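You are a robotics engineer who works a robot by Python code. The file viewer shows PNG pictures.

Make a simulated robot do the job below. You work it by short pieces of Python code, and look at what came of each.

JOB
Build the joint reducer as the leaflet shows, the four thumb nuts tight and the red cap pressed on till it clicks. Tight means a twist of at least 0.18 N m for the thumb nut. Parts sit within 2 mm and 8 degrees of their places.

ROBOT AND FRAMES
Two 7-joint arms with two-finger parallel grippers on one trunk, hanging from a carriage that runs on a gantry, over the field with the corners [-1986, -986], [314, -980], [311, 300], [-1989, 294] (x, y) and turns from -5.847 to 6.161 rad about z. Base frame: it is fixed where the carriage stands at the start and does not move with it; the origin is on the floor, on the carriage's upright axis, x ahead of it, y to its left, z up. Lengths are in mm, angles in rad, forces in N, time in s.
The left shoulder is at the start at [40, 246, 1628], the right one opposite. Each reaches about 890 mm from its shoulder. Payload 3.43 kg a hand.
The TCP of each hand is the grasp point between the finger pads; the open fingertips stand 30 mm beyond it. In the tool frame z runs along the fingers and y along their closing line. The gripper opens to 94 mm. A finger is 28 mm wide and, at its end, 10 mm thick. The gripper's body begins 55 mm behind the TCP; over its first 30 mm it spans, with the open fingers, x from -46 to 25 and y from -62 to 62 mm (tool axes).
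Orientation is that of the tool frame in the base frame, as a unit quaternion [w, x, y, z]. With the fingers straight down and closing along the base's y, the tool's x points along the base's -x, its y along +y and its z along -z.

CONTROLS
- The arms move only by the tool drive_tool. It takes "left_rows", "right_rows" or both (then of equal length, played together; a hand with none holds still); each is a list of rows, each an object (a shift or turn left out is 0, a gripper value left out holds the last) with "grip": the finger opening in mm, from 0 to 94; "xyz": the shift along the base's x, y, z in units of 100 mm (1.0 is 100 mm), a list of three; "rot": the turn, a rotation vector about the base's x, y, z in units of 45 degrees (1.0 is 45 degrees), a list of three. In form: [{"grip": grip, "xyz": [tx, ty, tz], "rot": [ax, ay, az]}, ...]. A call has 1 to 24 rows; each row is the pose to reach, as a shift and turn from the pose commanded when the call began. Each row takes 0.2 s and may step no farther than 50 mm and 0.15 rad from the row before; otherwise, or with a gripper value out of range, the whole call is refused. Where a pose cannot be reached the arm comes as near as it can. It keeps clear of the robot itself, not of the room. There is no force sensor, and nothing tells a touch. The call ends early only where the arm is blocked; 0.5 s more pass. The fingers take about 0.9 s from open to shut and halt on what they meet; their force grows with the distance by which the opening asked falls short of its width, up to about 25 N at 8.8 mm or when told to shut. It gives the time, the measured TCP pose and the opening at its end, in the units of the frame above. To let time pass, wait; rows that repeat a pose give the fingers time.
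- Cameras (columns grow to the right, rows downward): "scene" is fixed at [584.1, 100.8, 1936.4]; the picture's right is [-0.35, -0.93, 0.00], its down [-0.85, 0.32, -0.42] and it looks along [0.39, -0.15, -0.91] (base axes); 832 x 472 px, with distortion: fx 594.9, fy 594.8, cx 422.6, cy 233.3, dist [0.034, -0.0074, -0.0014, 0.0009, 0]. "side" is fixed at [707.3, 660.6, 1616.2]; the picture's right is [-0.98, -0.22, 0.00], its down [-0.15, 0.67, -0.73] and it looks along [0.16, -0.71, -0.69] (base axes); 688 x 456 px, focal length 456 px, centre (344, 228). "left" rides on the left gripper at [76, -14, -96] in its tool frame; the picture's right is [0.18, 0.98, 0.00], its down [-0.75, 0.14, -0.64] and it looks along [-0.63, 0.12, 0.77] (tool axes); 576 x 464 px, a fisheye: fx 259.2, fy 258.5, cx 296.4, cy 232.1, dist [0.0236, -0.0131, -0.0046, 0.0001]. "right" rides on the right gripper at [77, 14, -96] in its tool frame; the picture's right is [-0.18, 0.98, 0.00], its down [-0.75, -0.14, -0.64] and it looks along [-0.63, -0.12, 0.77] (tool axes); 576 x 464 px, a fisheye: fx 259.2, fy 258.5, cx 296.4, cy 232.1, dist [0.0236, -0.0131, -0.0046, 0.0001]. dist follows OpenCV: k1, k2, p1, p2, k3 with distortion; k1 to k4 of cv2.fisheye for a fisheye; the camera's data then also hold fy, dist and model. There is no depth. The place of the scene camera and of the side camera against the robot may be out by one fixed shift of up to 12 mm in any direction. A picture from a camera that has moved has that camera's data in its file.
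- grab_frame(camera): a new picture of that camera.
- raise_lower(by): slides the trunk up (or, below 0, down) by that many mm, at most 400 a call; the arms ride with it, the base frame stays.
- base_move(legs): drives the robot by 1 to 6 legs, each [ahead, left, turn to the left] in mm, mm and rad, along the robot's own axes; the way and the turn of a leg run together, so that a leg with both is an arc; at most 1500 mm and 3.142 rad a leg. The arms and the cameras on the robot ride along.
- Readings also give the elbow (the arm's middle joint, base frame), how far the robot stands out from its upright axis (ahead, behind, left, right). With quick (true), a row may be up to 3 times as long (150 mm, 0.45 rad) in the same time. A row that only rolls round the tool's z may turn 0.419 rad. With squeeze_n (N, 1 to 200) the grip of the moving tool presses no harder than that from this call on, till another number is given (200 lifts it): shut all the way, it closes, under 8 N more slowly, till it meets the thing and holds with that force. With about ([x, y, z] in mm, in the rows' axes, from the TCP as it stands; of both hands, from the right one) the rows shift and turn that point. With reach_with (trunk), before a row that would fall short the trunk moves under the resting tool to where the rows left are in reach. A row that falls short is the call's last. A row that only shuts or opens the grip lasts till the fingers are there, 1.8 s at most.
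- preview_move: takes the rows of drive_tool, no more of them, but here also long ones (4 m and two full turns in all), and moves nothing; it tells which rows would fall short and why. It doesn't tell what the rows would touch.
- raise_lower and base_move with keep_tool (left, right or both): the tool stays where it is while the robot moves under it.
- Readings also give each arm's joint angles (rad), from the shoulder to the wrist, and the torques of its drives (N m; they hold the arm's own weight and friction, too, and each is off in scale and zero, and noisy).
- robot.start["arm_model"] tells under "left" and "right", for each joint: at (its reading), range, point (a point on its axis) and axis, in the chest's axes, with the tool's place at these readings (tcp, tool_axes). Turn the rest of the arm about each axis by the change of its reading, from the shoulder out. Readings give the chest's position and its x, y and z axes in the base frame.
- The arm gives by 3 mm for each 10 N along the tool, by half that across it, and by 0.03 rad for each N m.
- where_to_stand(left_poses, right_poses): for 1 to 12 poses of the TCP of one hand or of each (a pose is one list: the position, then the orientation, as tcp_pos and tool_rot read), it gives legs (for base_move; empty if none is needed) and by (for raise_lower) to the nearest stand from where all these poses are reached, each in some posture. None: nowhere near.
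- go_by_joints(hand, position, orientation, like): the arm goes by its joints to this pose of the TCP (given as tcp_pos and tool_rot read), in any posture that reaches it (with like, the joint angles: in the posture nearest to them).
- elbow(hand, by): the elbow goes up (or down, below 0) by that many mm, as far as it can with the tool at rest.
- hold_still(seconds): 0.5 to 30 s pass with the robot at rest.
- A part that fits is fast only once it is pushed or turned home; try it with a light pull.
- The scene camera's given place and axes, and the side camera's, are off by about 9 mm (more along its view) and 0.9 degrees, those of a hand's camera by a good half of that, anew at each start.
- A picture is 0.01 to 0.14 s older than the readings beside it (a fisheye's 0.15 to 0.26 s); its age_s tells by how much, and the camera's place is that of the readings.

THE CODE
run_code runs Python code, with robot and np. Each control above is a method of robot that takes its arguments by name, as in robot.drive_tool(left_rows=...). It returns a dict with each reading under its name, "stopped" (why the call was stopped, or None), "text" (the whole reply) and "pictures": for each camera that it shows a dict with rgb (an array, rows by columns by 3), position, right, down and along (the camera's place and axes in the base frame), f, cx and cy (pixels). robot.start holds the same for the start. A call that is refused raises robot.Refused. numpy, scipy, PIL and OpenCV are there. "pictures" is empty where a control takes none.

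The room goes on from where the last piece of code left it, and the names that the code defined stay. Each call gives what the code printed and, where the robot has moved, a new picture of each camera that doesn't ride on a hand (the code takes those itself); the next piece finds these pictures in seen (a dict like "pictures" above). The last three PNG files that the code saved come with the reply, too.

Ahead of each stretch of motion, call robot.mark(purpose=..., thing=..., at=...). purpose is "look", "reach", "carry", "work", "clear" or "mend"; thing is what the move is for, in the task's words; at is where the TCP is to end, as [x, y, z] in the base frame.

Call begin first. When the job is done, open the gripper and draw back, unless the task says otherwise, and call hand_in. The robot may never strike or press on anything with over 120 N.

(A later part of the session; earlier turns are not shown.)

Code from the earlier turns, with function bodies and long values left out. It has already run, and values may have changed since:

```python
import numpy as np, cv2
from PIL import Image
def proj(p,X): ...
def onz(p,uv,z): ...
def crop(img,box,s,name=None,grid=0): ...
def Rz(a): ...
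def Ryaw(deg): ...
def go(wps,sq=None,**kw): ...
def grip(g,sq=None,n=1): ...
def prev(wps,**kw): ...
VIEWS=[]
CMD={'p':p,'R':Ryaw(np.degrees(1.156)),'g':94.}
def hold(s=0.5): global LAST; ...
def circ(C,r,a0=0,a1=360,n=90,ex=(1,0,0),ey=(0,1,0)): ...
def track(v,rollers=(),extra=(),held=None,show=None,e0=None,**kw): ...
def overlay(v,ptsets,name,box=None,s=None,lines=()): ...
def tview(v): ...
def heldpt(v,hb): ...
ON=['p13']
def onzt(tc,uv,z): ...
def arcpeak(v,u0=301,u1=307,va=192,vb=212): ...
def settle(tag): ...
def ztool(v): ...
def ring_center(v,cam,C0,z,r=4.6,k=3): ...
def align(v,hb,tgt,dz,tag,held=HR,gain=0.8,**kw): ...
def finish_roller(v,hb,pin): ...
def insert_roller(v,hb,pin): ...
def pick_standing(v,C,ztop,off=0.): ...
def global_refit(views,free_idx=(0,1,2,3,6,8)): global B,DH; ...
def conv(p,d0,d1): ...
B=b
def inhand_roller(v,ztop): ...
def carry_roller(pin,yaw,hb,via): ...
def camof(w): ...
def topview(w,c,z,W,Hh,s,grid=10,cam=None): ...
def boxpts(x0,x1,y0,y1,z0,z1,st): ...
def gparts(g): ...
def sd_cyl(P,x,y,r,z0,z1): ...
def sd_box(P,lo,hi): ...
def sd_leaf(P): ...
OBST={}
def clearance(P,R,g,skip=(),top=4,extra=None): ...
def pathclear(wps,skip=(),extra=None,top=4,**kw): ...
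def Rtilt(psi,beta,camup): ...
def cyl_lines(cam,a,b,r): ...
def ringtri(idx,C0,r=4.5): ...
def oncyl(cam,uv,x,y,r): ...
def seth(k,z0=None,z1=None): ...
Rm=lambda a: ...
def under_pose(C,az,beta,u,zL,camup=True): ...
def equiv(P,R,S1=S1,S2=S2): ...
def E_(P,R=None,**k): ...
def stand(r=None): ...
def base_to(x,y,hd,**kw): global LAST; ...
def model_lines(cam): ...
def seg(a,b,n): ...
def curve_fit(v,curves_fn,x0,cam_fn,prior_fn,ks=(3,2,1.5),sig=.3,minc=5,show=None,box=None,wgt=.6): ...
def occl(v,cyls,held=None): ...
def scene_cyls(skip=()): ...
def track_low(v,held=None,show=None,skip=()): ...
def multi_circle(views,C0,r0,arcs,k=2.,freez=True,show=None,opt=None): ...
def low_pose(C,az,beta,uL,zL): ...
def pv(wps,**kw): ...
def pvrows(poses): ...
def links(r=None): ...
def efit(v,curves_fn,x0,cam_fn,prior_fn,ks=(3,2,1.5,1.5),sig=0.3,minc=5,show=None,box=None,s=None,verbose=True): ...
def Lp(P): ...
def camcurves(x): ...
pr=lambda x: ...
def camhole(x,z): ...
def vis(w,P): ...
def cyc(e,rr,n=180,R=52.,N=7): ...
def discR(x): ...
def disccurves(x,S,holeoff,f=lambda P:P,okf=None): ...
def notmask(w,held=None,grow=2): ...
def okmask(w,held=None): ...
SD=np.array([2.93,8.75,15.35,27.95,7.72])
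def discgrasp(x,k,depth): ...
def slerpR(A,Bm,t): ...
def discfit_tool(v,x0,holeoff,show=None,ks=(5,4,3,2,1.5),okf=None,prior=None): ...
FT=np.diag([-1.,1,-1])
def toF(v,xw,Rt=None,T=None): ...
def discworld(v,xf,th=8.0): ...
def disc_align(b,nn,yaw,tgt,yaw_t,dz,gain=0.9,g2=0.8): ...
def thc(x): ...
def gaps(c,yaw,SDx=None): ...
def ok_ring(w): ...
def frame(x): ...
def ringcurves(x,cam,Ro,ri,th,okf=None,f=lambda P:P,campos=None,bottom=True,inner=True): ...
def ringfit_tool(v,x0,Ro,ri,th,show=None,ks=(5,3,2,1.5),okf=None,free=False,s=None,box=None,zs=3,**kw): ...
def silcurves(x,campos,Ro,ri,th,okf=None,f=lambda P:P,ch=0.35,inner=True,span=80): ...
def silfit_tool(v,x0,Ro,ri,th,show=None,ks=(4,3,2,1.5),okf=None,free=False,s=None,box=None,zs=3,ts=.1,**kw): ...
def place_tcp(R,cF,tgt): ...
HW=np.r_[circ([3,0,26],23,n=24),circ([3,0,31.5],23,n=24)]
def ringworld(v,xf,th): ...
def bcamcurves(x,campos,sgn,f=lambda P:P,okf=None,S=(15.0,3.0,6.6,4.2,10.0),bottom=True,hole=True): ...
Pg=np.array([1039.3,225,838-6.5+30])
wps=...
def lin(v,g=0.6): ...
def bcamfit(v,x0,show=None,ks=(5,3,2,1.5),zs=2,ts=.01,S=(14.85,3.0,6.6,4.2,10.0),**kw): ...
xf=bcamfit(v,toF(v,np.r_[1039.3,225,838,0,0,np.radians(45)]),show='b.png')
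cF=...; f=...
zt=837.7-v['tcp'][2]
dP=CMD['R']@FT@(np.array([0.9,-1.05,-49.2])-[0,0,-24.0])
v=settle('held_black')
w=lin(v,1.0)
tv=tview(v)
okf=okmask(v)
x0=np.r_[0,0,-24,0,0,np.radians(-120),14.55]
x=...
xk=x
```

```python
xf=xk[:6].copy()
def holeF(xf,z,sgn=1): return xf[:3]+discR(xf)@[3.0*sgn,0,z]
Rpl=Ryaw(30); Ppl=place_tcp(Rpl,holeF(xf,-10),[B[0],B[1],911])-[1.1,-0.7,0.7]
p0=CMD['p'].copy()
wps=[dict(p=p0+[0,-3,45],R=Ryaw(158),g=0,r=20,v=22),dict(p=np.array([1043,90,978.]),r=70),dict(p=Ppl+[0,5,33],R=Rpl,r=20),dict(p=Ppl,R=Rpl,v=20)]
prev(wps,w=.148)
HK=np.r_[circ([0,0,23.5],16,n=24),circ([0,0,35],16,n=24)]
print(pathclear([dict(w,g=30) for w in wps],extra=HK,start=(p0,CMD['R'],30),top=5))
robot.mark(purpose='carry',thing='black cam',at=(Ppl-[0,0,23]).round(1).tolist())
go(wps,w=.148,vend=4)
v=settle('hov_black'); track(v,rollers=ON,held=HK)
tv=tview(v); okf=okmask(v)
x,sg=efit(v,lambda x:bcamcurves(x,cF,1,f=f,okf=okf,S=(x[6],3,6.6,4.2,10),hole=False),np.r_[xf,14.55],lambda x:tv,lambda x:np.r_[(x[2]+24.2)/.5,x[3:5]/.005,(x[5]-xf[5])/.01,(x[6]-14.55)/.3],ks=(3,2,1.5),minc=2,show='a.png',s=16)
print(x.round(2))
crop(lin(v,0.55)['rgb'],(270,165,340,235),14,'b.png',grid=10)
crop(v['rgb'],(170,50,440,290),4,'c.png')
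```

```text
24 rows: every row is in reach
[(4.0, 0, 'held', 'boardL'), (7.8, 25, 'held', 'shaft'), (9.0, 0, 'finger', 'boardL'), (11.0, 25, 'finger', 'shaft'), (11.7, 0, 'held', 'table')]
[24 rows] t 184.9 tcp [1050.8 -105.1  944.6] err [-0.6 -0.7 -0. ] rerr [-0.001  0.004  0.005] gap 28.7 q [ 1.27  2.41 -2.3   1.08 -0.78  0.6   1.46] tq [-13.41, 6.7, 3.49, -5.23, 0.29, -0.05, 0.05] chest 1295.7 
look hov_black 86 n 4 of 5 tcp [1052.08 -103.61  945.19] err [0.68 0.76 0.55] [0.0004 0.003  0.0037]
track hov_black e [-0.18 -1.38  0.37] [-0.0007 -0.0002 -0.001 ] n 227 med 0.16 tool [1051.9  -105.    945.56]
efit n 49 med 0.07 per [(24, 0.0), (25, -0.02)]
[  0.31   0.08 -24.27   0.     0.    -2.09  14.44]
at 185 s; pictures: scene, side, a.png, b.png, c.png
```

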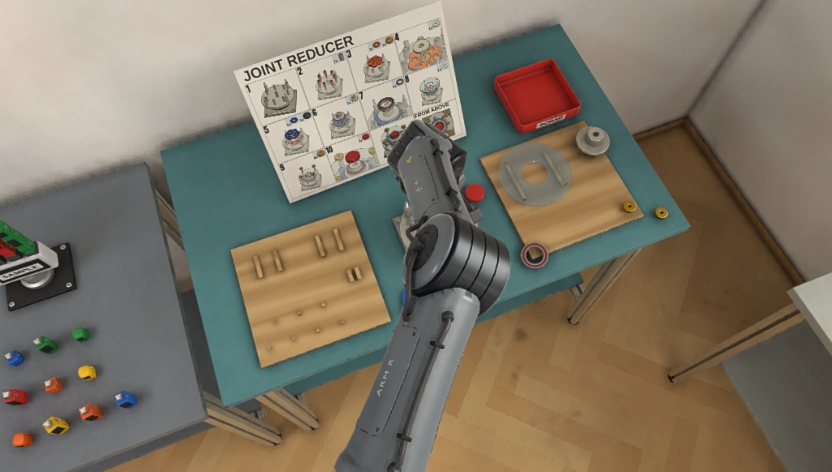

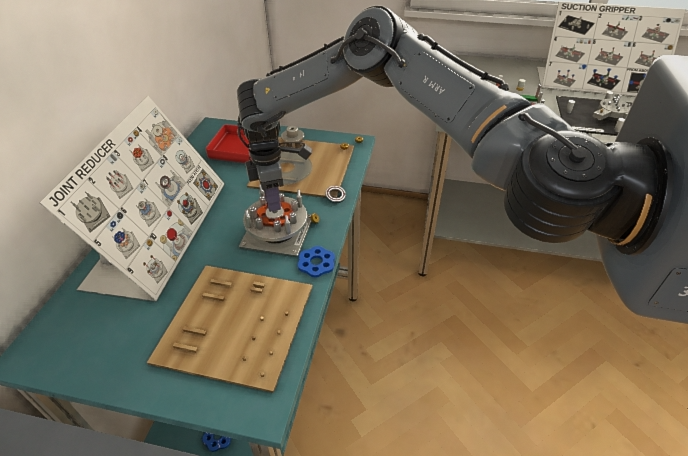

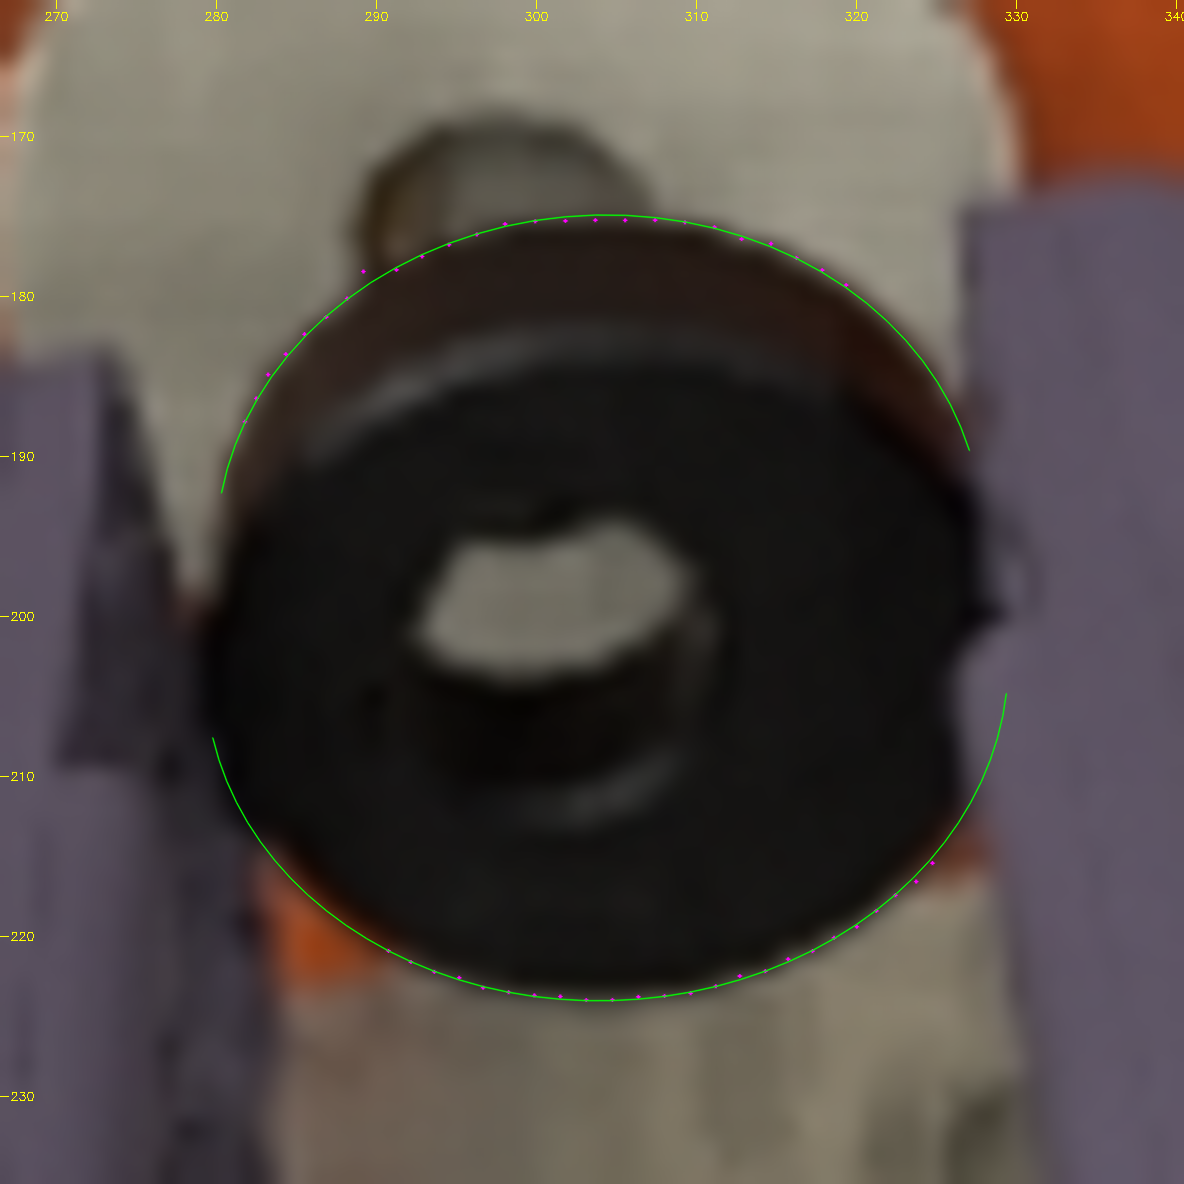

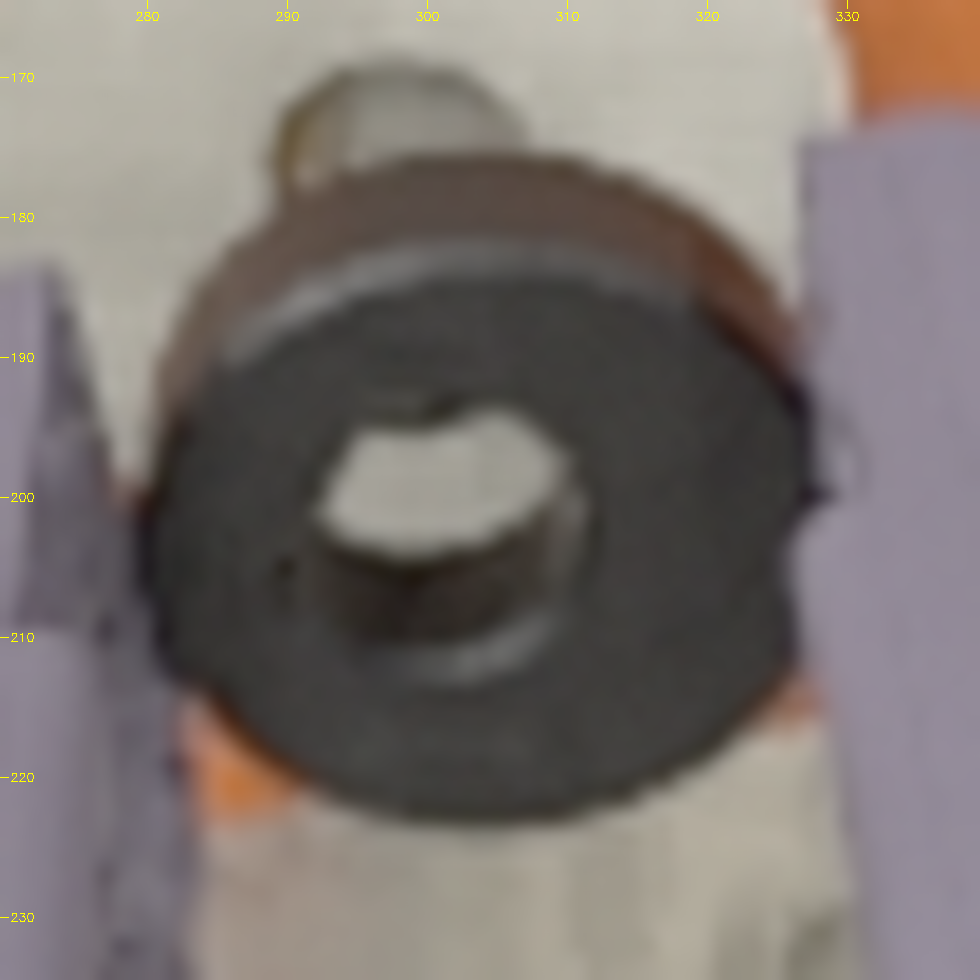

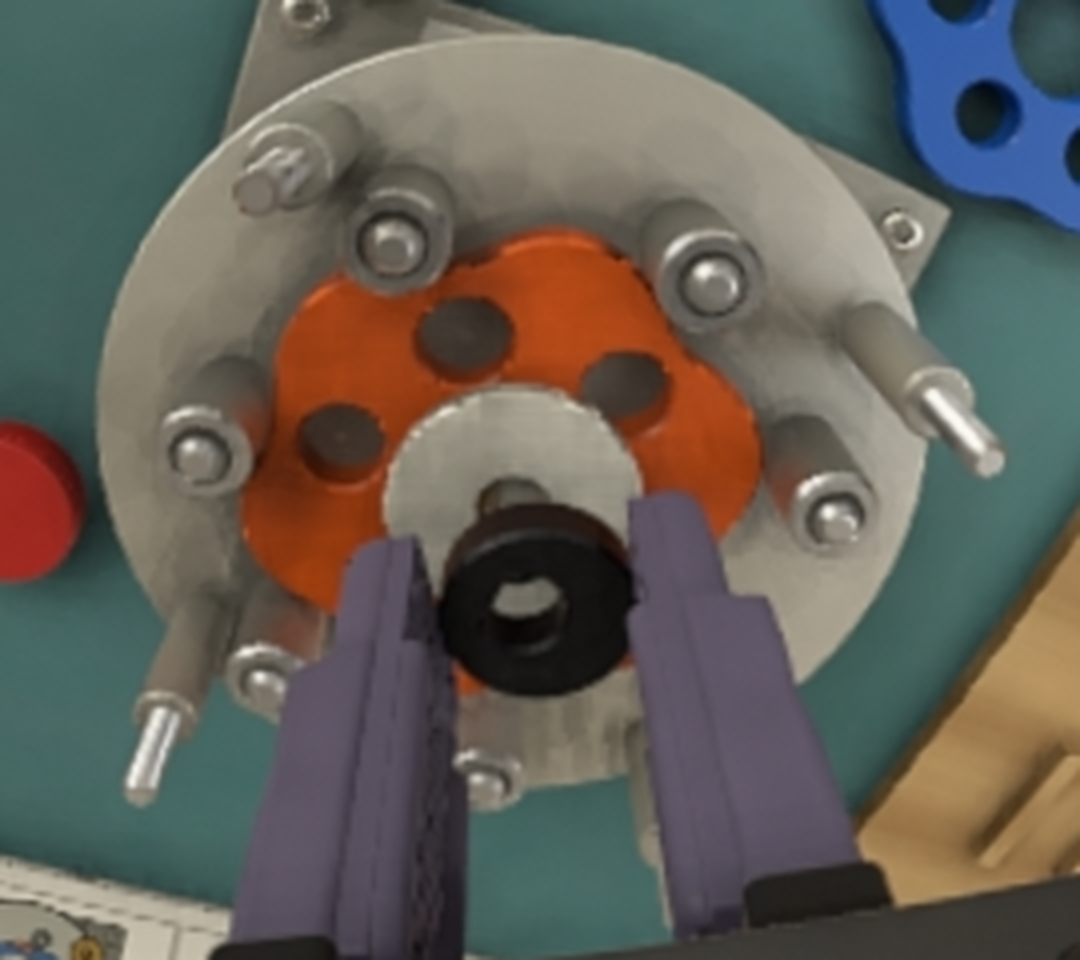

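```python
def az_flat(cam,a,b,z):
    P=onz(cam,np.array([a,b],float),z); d=P[1]-P[0]; return np.degrees(np.arctan2(d[1],d[0])),np.linalg.norm(d)
print('v77',az_flat(camof(VIEWS[77]),(183.3,60),(196,68.5),837.5))
print('v76',az_flat(camof(VIEWS[76]),(203.8,65),(214.5,72),837.5))
w=VIEWS[85]
print('v85',az_flat(camof(w),(294.7,194.3),(289.7,207.5),w['tcp'][2]-24.3))
ims=[]
for i in (76,77,84,85):
    w=lin(VIEWS[i],0.5); c=camof(w); c['rgb']=w['rgb']; c['rgbf']=w['rgbf']
    z=837.5 if i<85 else w['tcp'][2]-24.3
    ims.append(topview(w,(1039.3,225.5),z,32,32,12,grid=0,cam=c))
im=np.hstack(ims).copy()
for k in range(4):
    for a in (45,):
        d=np.array([np.cos(np.radians(a)),np.sin(np.radians(a))]); t=np.array([-d[1],d[0]])
        for s in (9.5,):
            p=[d*s+t*u for u in(-7,7)]; q=[(int((k*32+16-pp[1])*12),int((16-pp[0])*12)) for pp in p]; cv2.line(im,q[0],q[1],(0,255,0),1,cv2.LINE_AA)
Image.fromarray(im).save('a.png')
xf=x[:6].copy()
hb_=v['T']+v['TR']@FT@holeF(xf,-10); print((hb_-[B[0],B[1],0]).round(2),(v['T']-CMD['p']).round(2))
```

```text
v77 (np.float64(129.67163176064753), np.float64(9.352929874072396))
v76 (np.float64(130.78908134490587), np.float64(8.966323026177642))
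v85 (np.float64(136.0626821382027), np.float64(9.408247736956609))
[ -0.69   0.07 911.29] [ 0.5  -0.62  0.92]
at 185 s; pictures: a.png
```

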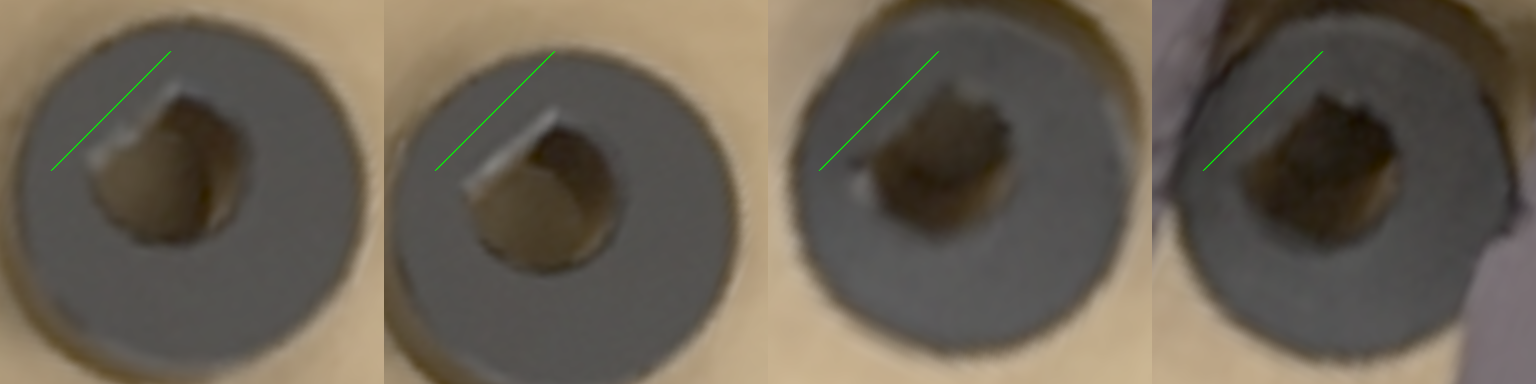

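```python
xf[5]=np.radians(-123)
Rn=Ryaw(33)
hb_=v['T']+v['TR']@FT@holeF(xf,-10)
rot=Rn@CMD['R'].T; hb2=v['T']+rot@(hb_-v['T'])
d=np.r_[B[:2]-hb2[:2],0]; print(d)
p0=CMD['p'].copy()
go([dict(p=p0+d+[0,0,-4.5],R=Rn,v=4),dict(p=p0+d+[0,0,-11.3],R=Rn,v=4)],vend=3)
v=settle('on_black'); track(v,rollers=ON,held=HK)
hb_=v['T']+v['TR']@FT@holeF(xf,-10); print((hb_-[B[0],B[1],0]).round(2),(v['T']-CMD['p']).round(2))
tv=tview(v)
overlay(lin(v,.55),[proj(tv,holeF(xf,-10)[None]*[-1,1,-1])],'a.png',box=(270,165,340,235),s=14,lines=[proj(tv,c[0]) for c in bcamcurves(xf,cF,1,f=f,S=(14.45,3,6.6,4.2,10))])
```

```text
[ 0.70436395 -0.07975372  0.        ]
[6 rows] t 187.0 tcp [1052.5 -105.9  933.6] err [ 0.4 -1.4  0.3] rerr [ 0.001  0.002 -0.002] gap 28.7 q [ 1.29  2.4  -2.33  1.06 -0.76  0.6   1.42] tq [-13.55, 6.8, 3.98, -5.13, 0.27, -0.08, 0.15] chest 1295.7 
look on_black 87 n 4 of 5 tcp [1051.04 -105.64  934.89] err [-1.07 -1.19  1.55] [-0.0004  0.0014 -0.0024]
track on_black e [ 0.69  0.23 -0.06] [ 0.0004  0.0001 -0.0016] n 247 med 0.16 tool [1051.72 -105.42  934.83]
[ -0.85  -0.33 900.56] [-0.38 -0.96  1.49]
at 187 s; pictures: scene, side, a.png
```

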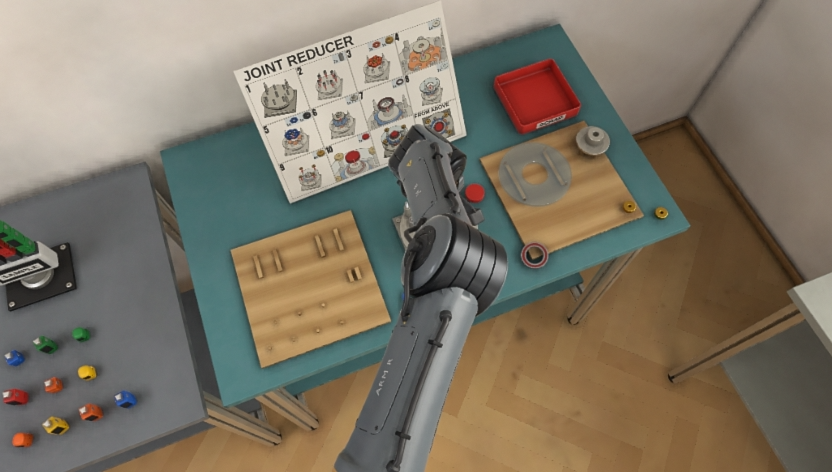

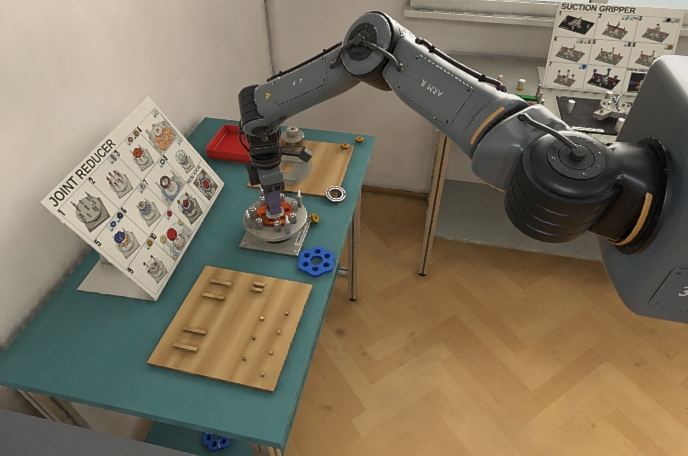

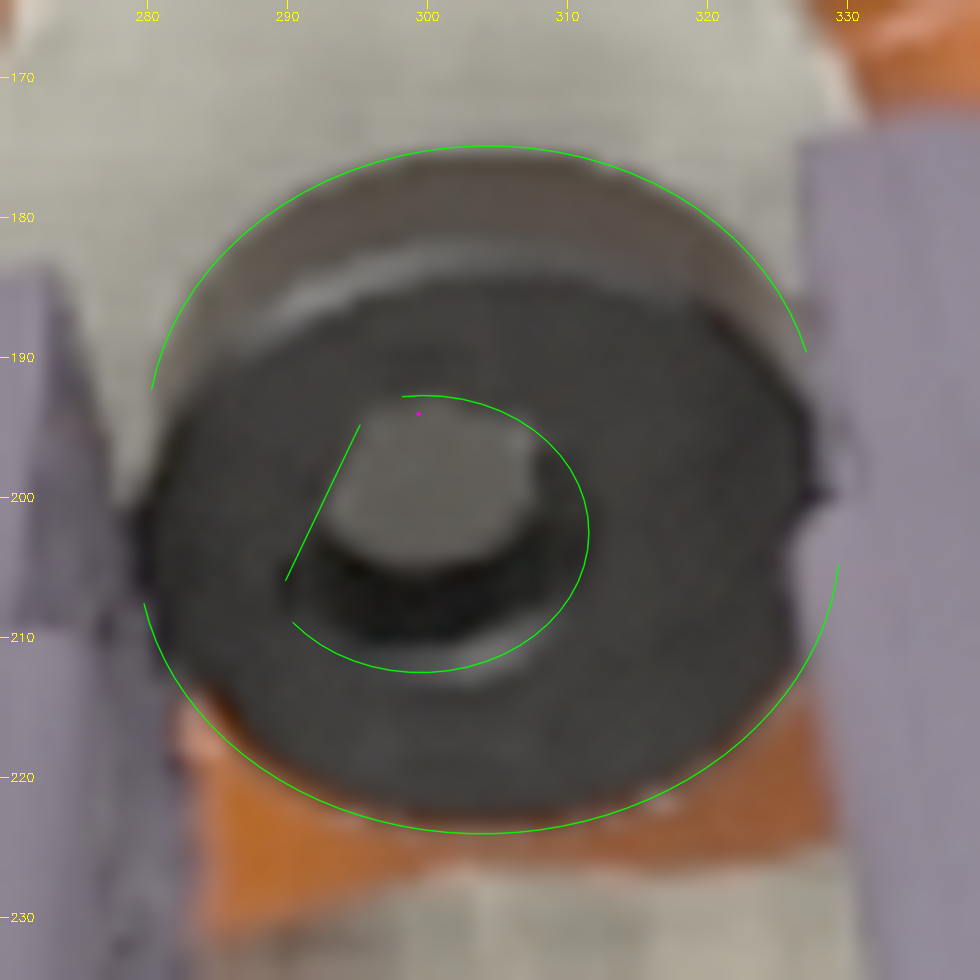

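```python
p0=CMD['p'].copy()
go([dict(p=p0+[0.6,0.2,-13.3],v=6)],vend=2.5)
v=settle('dn_black'); track(v,rollers=ON,held=HK)
hb_=v['T']+v['TR']@FT@holeF(xf,-10); print((hb_-[B[0],B[1],0]).round(2),(v['T']-CMD['p']).round(2))
tv=tview(v)
overlay(lin(v,.55),[proj(tv,holeF(xf,-10)[None]*[-1,1,-1])],'a.png',box=(255,150,355,245),s=10,lines=[proj(tv,c[0]) for c in bcamcurves(xf,cF,1,f=f,S=(14.45,3,6.6,4.2,10))])
```

```text
[3 rows] t 188.3 tcp [1051.4 -105.4  923.9] err [-1.3 -1.1  3.9] rerr [-0.001  0.004 -0.002] gap 29.0 q [ 1.32  2.38 -2.36  1.04 -0.76  0.6   1.42] tq [-12.0, 4.52, 3.64, -4.43, 0.83, -0.42, 0.07] chest 1296.4 
look dn_black 88 n 4 of 5 tcp [1053.3  -104.93  924.68] err [ 0.6  -0.67  4.64] [-0.0006  0.0014 -0.0047]
track dn_black e [-1.21 -0.54 -0.48] [ 0.0006  0.0016 -0.0014] n 253 med 0.18 tool [1052.09 -105.47  924.2 ]
[ -0.55  -0.38 889.93] [-0.61 -1.21  4.16]
at 189 s; pictures: scene, side, a.png
```

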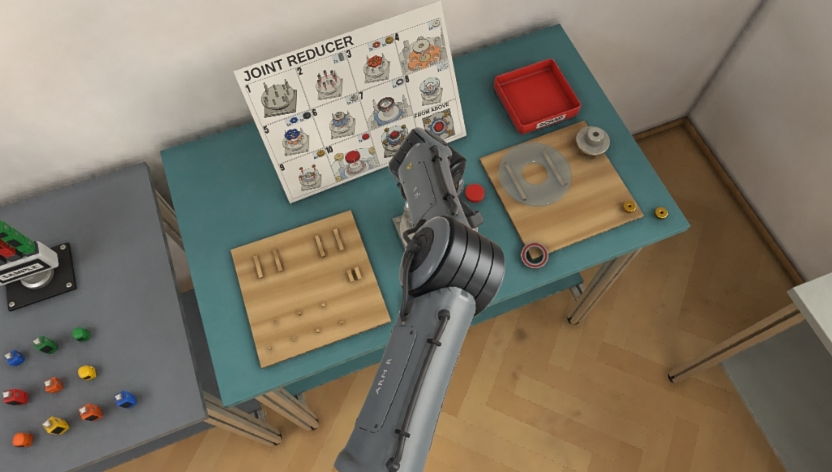

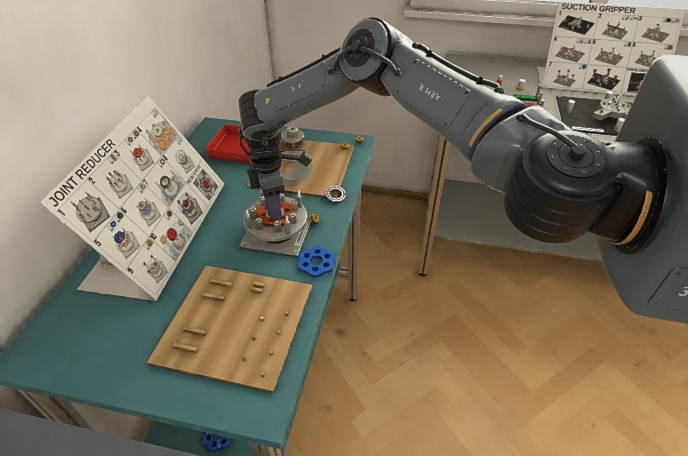

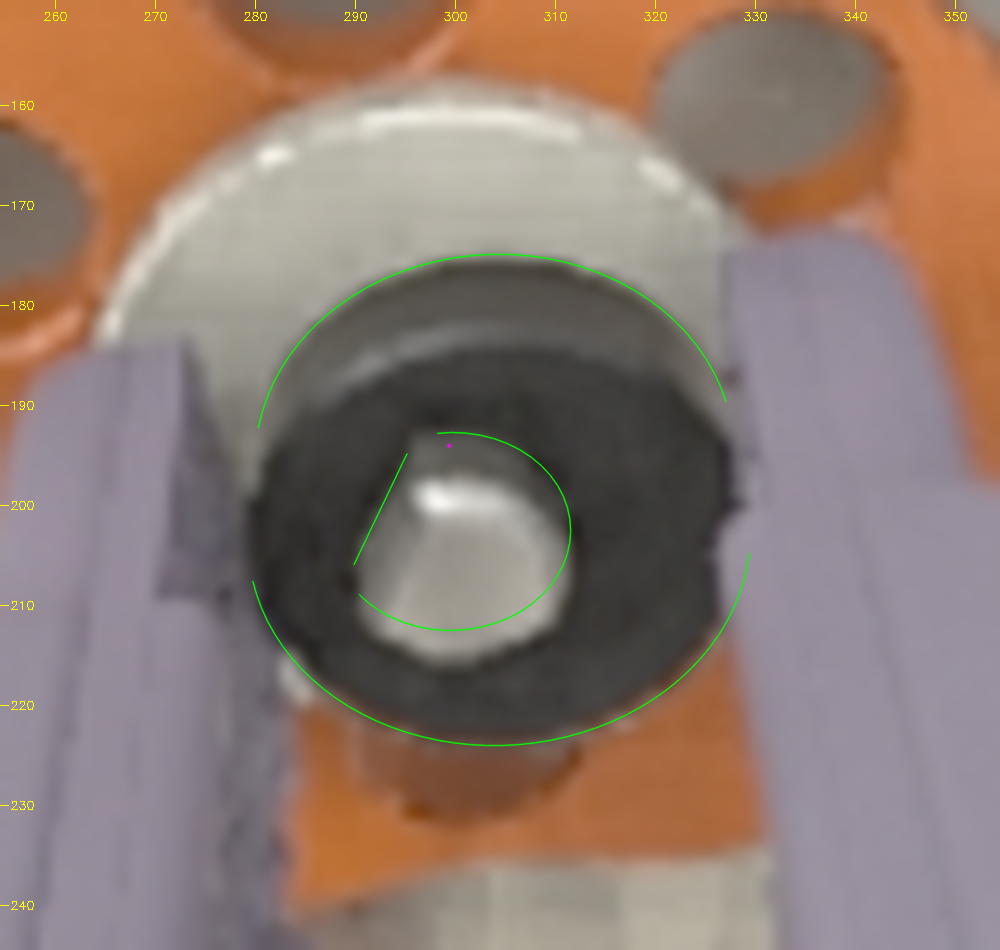

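```python
robot.mark(purpose='clear',thing='black cam',at=(CMD['p']+[0,0,3]).round(1).tolist())
v0=v
go([dict(p=CMD['p']+[0,0,3.0],g=40,v=3)],vend=3)
hold(0.5)
v=settle('rel_black'); track(v,rollers=ON,held=HK)
cam=camof(v); okf=okmask(v)
x,sg=efit(v,lambda x:bcamcurves(x,cam['position'],1,okf=okf,S=(x[6],3,6.6,4.2,10),hole=False),np.r_[B[0],B[1]+3,898,0,0,-np.pi/2,14.45],lambda x:cam,lambda x:np.r_[(x[2]-898)/10,x[3:5]/.005,(x[5]+np.pi/2)/.01,(x[6]-14.6)/.01],ks=(3,2,1.5),minc=2,show='a.png',s=14)
print((x[:3]-[B[0],B[1],0]).round(2))
crop(lin(v,.6)['rgb'],(200,100,410,270),5,'b.png')
```

```text
[2 rows] t 189.7 tcp [1051.9 -106.1  922.2] err [-0.8 -1.8 -0.8] rerr [-0.001  0.004 -0.002] gap 39.9 q [ 1.32  2.38 -2.36  1.03 -0.76  0.6   1.42] tq [-13.84, 5.83, 3.9, -4.71, 0.25, -0.09, 0.08] chest 1296.1 
look rel_black 89 n 4 of 5 tcp [1052.84 -105.55  924.41] err [ 0.13 -1.3   1.37] [ 0.      0.0027 -0.0032]
track rel_black e [ 0.16 -0.45 -0.11] [ 0.0008  0.0003 -0.0029] n 235 med 0.19 tool [1052.99 -106.01  924.3 ]
efit n 79 med 0.18 per [(44, -0.02), (35, -0.02)]
[  0.23   2.84 898.65]
at 191 s; pictures: scene, side, a.png, b.png
```

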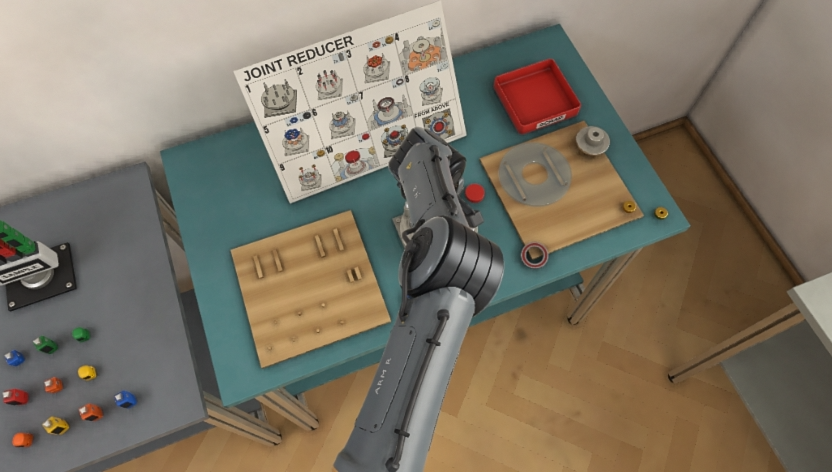

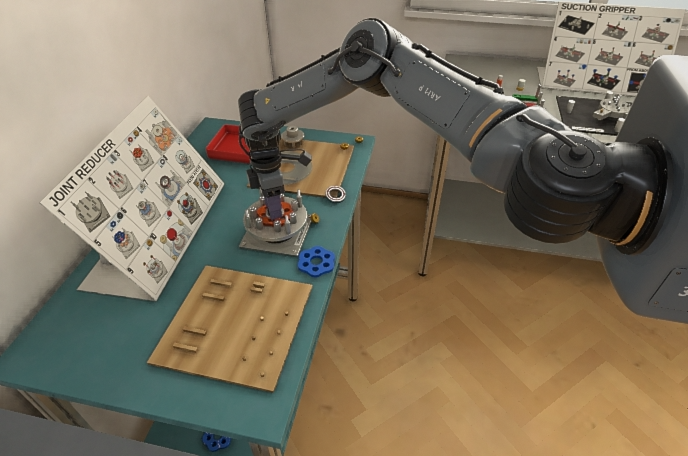

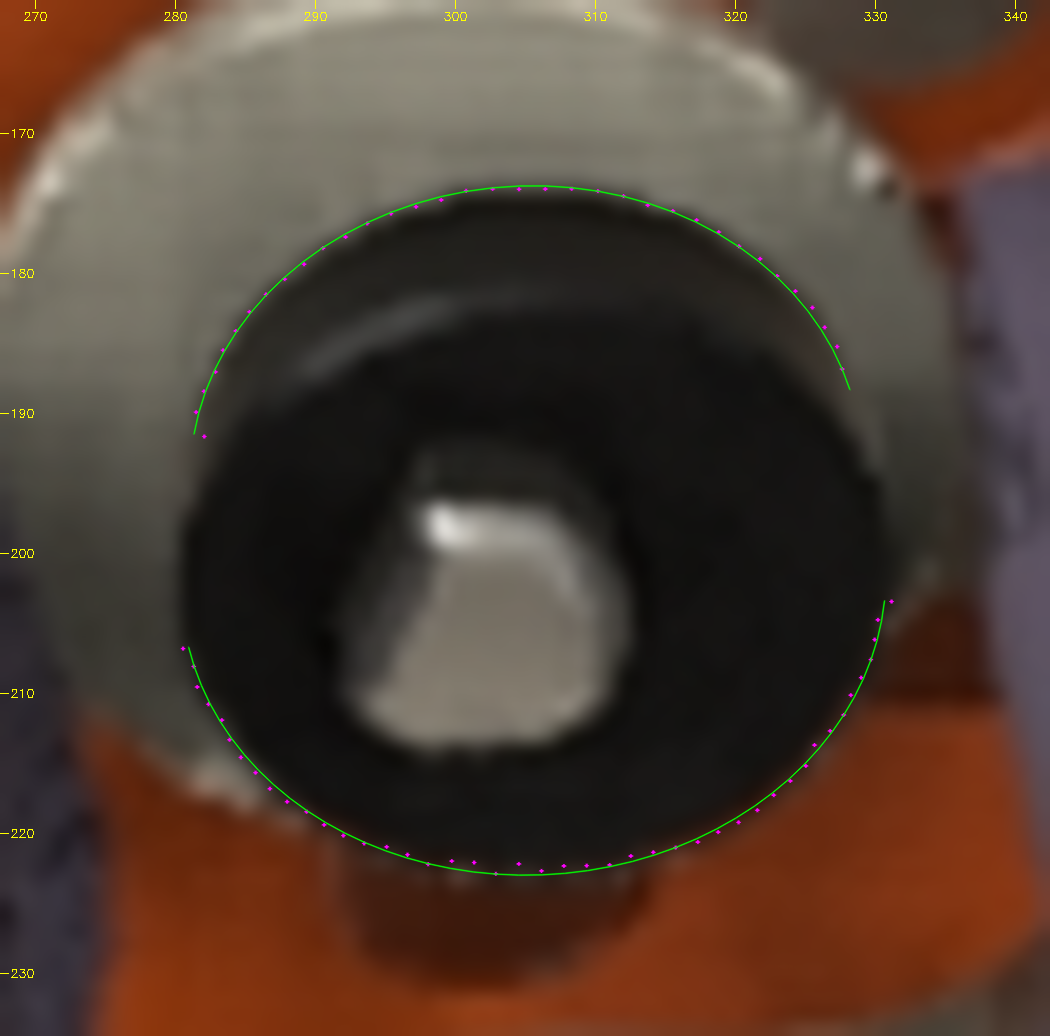

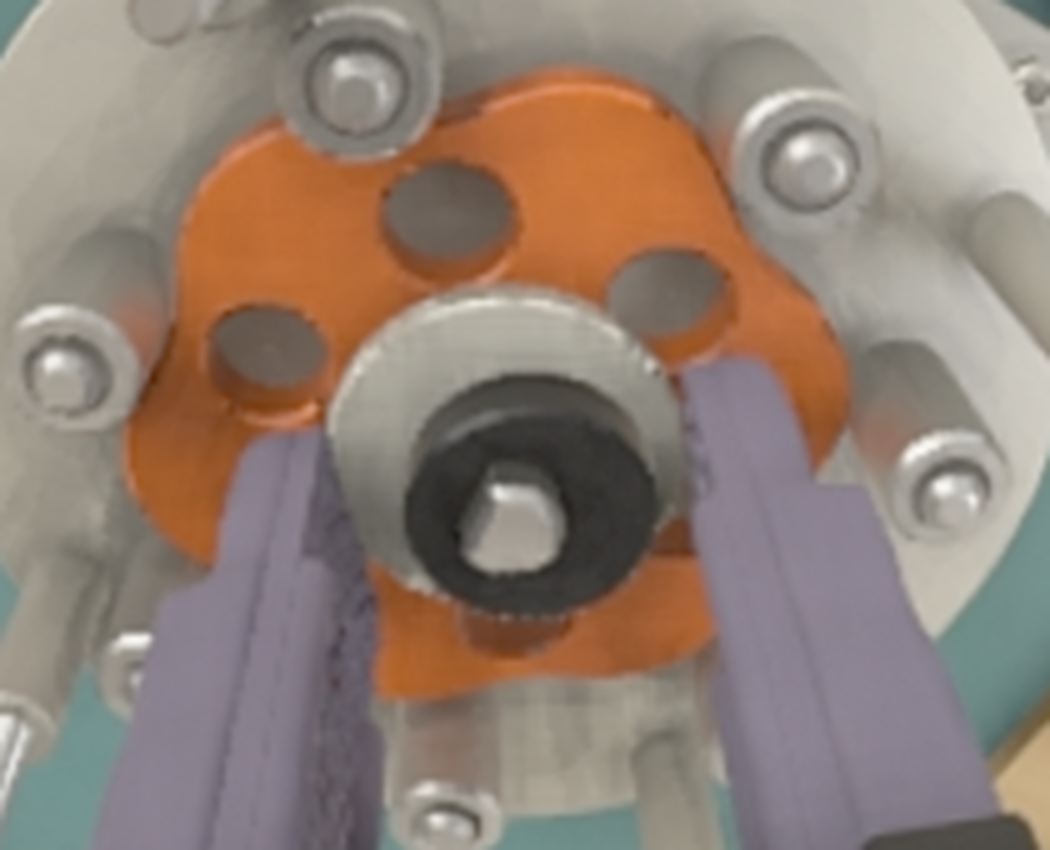

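```python
cam=camof(v); okr=ok_ring(v)
mk=np.zeros((464,576),np.uint8); cv2.fillConvexPoly(mk,cv2.convexHull(np.round(proj(cam,np.r_[circ([B[0],B[1]+3,888],16.5),circ([B[0],B[1]+3,899],16.5)])).astype(np.int32)),1)
mk2=mk.copy(); cv2.fillConvexPoly(mk2,cv2.convexHull(np.round(proj(cam,np.r_[circ([B[0],B[1],883],23.5),circ([B[0],B[1],888],23.5)])).astype(np.int32)),1)
inm=lambda m:(lambda p,P: okr(p,P)&(m[np.clip(np.round(p[:,1]).astype(int),0,463),np.clip(np.round(p[:,0]).astype(int),0,575)]==0))
xs,sg=efit(v,lambda x:disccurves(x,SD,0,okf=inm(mk2)),np.r_[B[0],B[1]-3,883,0,0,np.radians(-30)],lambda x:cam,lambda x:np.r_[(x[2]-883)/5],ks=(3,2,1.5)); print('orange',(xs[:3]-[B[0],B[1],0]).round(2),np.degrees(xs[3:]).round(2))
OBST['camK']=('cyl',B[0],B[1]+3,15,887,898.6)
xb=np.r_[928.3,-27.3,827.7,0,0,np.radians(9.7)]
for k,g in ((-60,94),(-60,91),(0,91),(60,93)):
    Pg,Rg,n=discgrasp(xb,k,2.5); print(k,g,Pg.round(1),clearance(Pg,Rg,g,skip=('blue','table'),top=4))
for yw in (30,90,150): print(yw,clearance(np.array([B[0],B[1]+3,934.8]),Ryaw(yw),92,top=4))
```

```text
efit n 148 med 0.23 per [(77, -0.01), None, None, (9, -0.72), None, (16, -0.25), (24, -0.19), (22, 0.12)]
orange [ -0.8   -3.34 883.44] [  0.11   0.03 -29.79]
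-60 94 [928.3 -27.3 855.2] [(2.2, 'finger', 'bplate'), (7.6, 'finger', 'round'), (16.8, 'finger', 'screw-11'), (17.2, 'finger', 'boardL')]
-60 91 [928.3 -27.3 855.2] [(3.2, 'finger', 'bplate'), (9.0, 'finger', 'round'), (16.8, 'finger', 'screw-11'), (17.8, 'finger', 'boardL')]
0 91 [928.3 -27.3 855.2] [(-0.1, 'finger', 'bplate'), (6.4, 'finger', 'screw-11'), (20.7, 'finger', 'round'), (22.4, 'finger', 's135')]
60 93 [928.3 -27.3 855.2] [(9.5, 'finger', 'boardL'), (13.2, 'cam', 's135stud'), (32.3, 'cam', 's135'), (37.6, 'cam', 'p167')]
30 [(3.7, 'finger', 's135'), (3.8, 'finger', 'p-39'), (3.8, 'finger', 'p116'), (6.6, 'finger', 'p-90')]
90 [(3.8, 'finger', 'p13'), (3.8, 'finger', 'p167'), (14.5, 'finger', 'p-39'), (14.6, 'finger', 'p-141')]
150 [(3.6, 'finger', 's45'), (3.8, 'finger', 'p-141'), (3.8, 'finger', 'p64'), (6.6, 'finger', 's45stud')]
at 191 s; pictures: none, as the robot has not moved
```

```python
Pg,Rg,n=discgrasp(xb,-60,2.5); Ppre=Pg+[0,0,22]
p0=CMD['p'].copy()
wps=[dict(p=p0+[-2,1,52],R=CMD['R'],g=45,r=18,v=25),dict(p=np.array([932,-28,975.]),R=Rg,g=92,r=30),dict(p=Ppre-[0.3,0,0.5],R=Rg,v=28)]
prev(wps); print(pathclear(wps,skip=('blue',),top=5))
robot.mark(purpose='reach',thing='blue disc',at=Pg.round(1).tolist())
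go(wps)
v=settle('pre_blue')
xf=discfit_tool(v,toF(v,np.r_[xb[:5],np.radians(9.7-60)]),30,show='a.png')
print('world',v['tcp']+v['toolR']@FT@xf[:3])
crop(v['rgb'],(0,0,576,464),2,'b.png')
```

```text
10 rows: every row is in reach
[(6.8, 0, 'finger', 'camK'), (7.9, 0, 'finger', 'p116'), (9.0, 9, 'finger', 'round'), (11.3, 0, 'finger', 'washer'), (12.1, 0, 'finger', 'p-39')]
[10 rows] t 193.2 tcp [928.3 -26.2 877.2] err [0.3 1.1 0.5] rerr [ 0.002  0.001 -0.003] gap 91.9 q [ 0.98  2.37 -2.52  1.72 -0.17  0.27  1.78] tq [-10.75, 9.25, 0.98, -2.66, 0.12, -0.03, 0.11] chest 1296.1 
look pre_blue 90 n 4 of 5 tcp [928.12 -25.61 877.43] err [0.12 1.69 0.73] [ 0.0043  0.0004 -0.0037]
efit n 402 med 0.2 per [(166, -0.04), (60, 0.21), (30, 0.19), (30, 0.0), (30, 0.0), (29, 0.05), (29, -0.05), (28, 0.02)]
in tool F [ -1.17  -0.18 -49.34] [ -0.04  -0.2  -89.76]
world [927.31022041 -26.2836367  828.08905453]
at 194 s; pictures: scene, side, a.png, b.png
```

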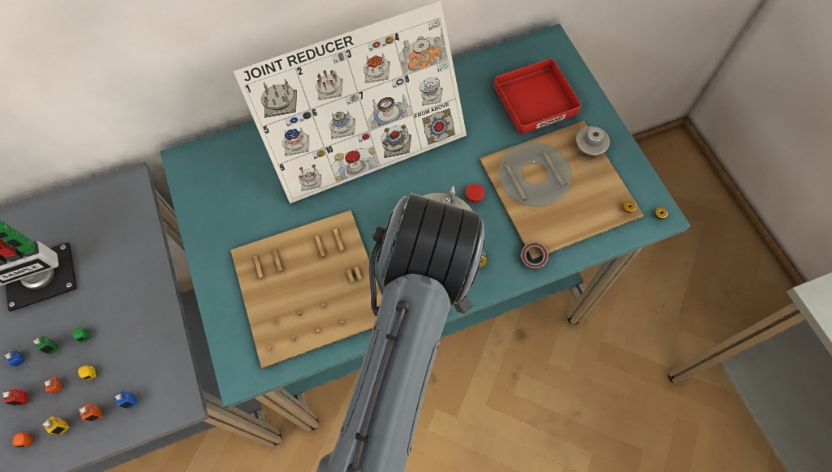

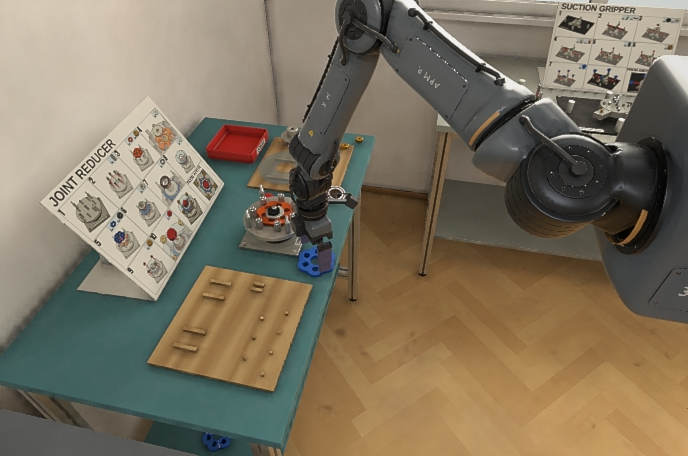

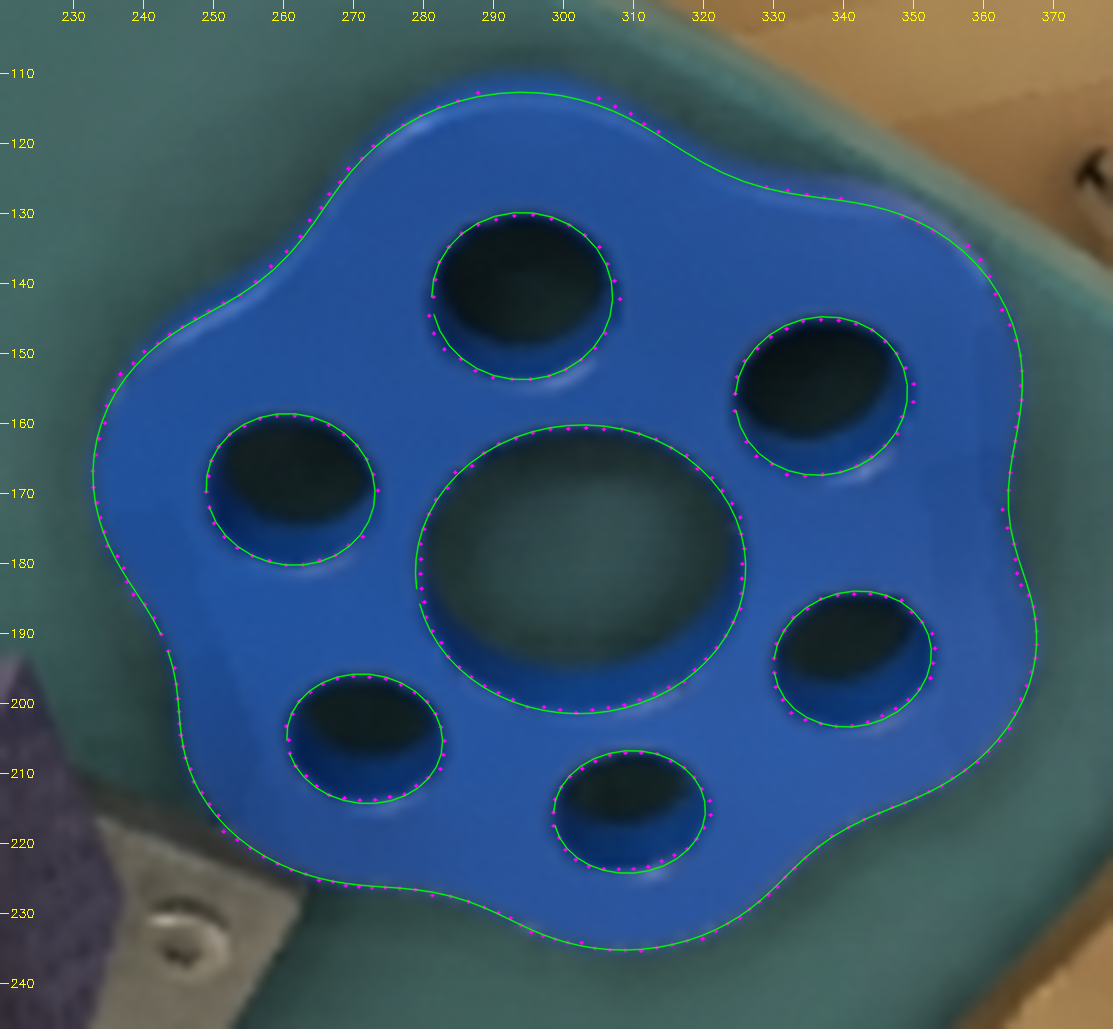

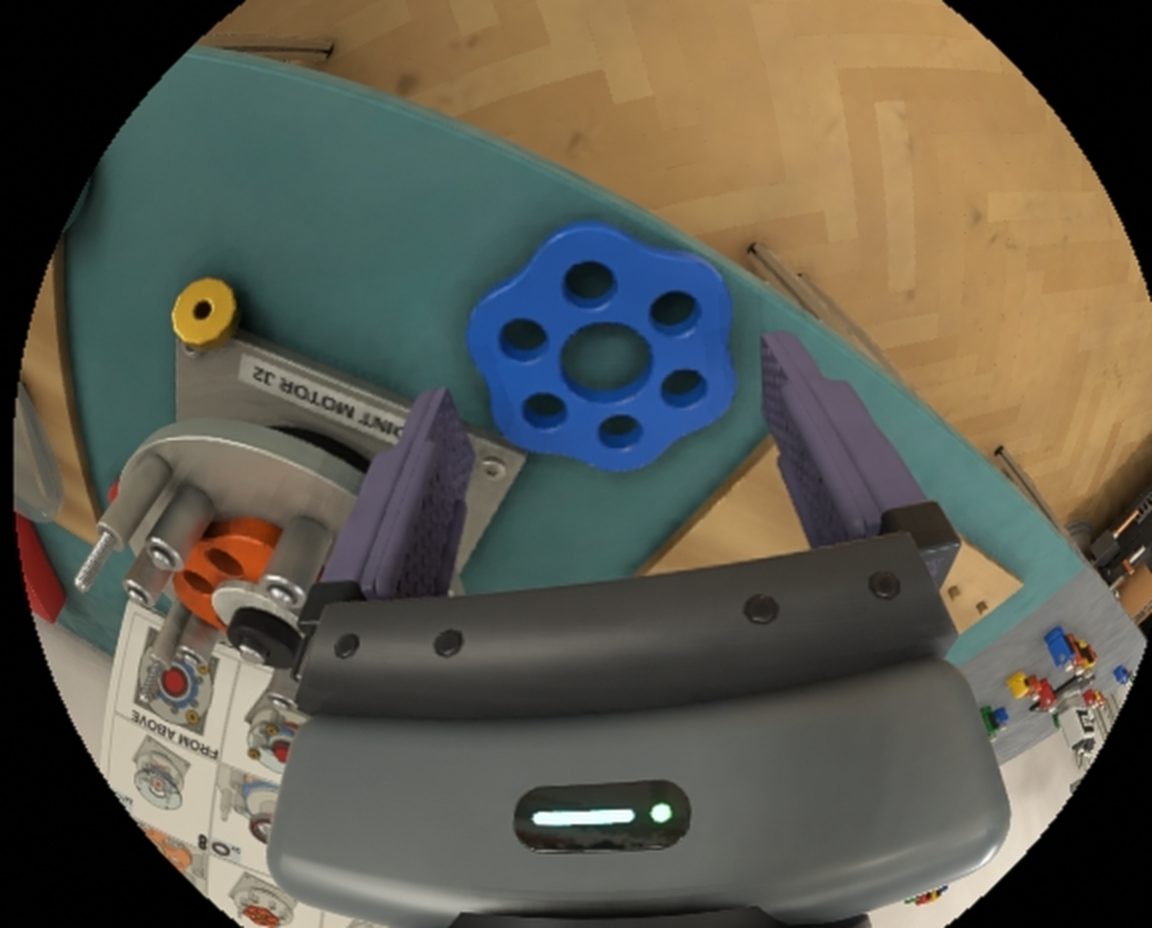

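```python
dP=CMD['R']@FT@(xf[:3]-[0.3,0,-27.3]); print(dP)
go([dict(p=CMD['p']+dP,R=Rz(np.radians(0.2))@CMD['R'],v=13)],vend=3)
v=settle('at_blue')
xf=discfit_tool(v,np.r_[0,0,-27.3,0,0,-np.pi/2],30)
crop(lin(v,.7)['rgb'],(20,190,200,370),6,'a.png')
```

```text
[ -1.01732635  -1.07931723 -22.03976144]
[2 rows] t 194.6 tcp [928.  -30.1 854. ] err [ 1.  -1.7 -0.7] rerr [0.001 0.003 0.004] gap 91.9 q [ 1.08  2.37 -2.56  1.67 -0.21  0.25  1.74] tq [-11.7, 8.98, 1.26, -2.39, 0.08, 0.06, 0.13] chest 1294.5 
look at_blue 91 n 4 of 5 tcp [928.52 -29.49 854.63] err [ 1.53 -1.11 -0.03] [0.0043 0.0021 0.002 ]
efit n 393 med 0.22 per [(154, -0.05), (60, 0.25), (30, 0.25), (30, 0.12), (30, 0.14), (29, -0.03), (30, -0.06), (30, 0.2)]
in tool F [  1.23   2.11 -26.79] [ -0.06   0.18 -90.14]
at 195 s; pictures: scene, side, a.png
```

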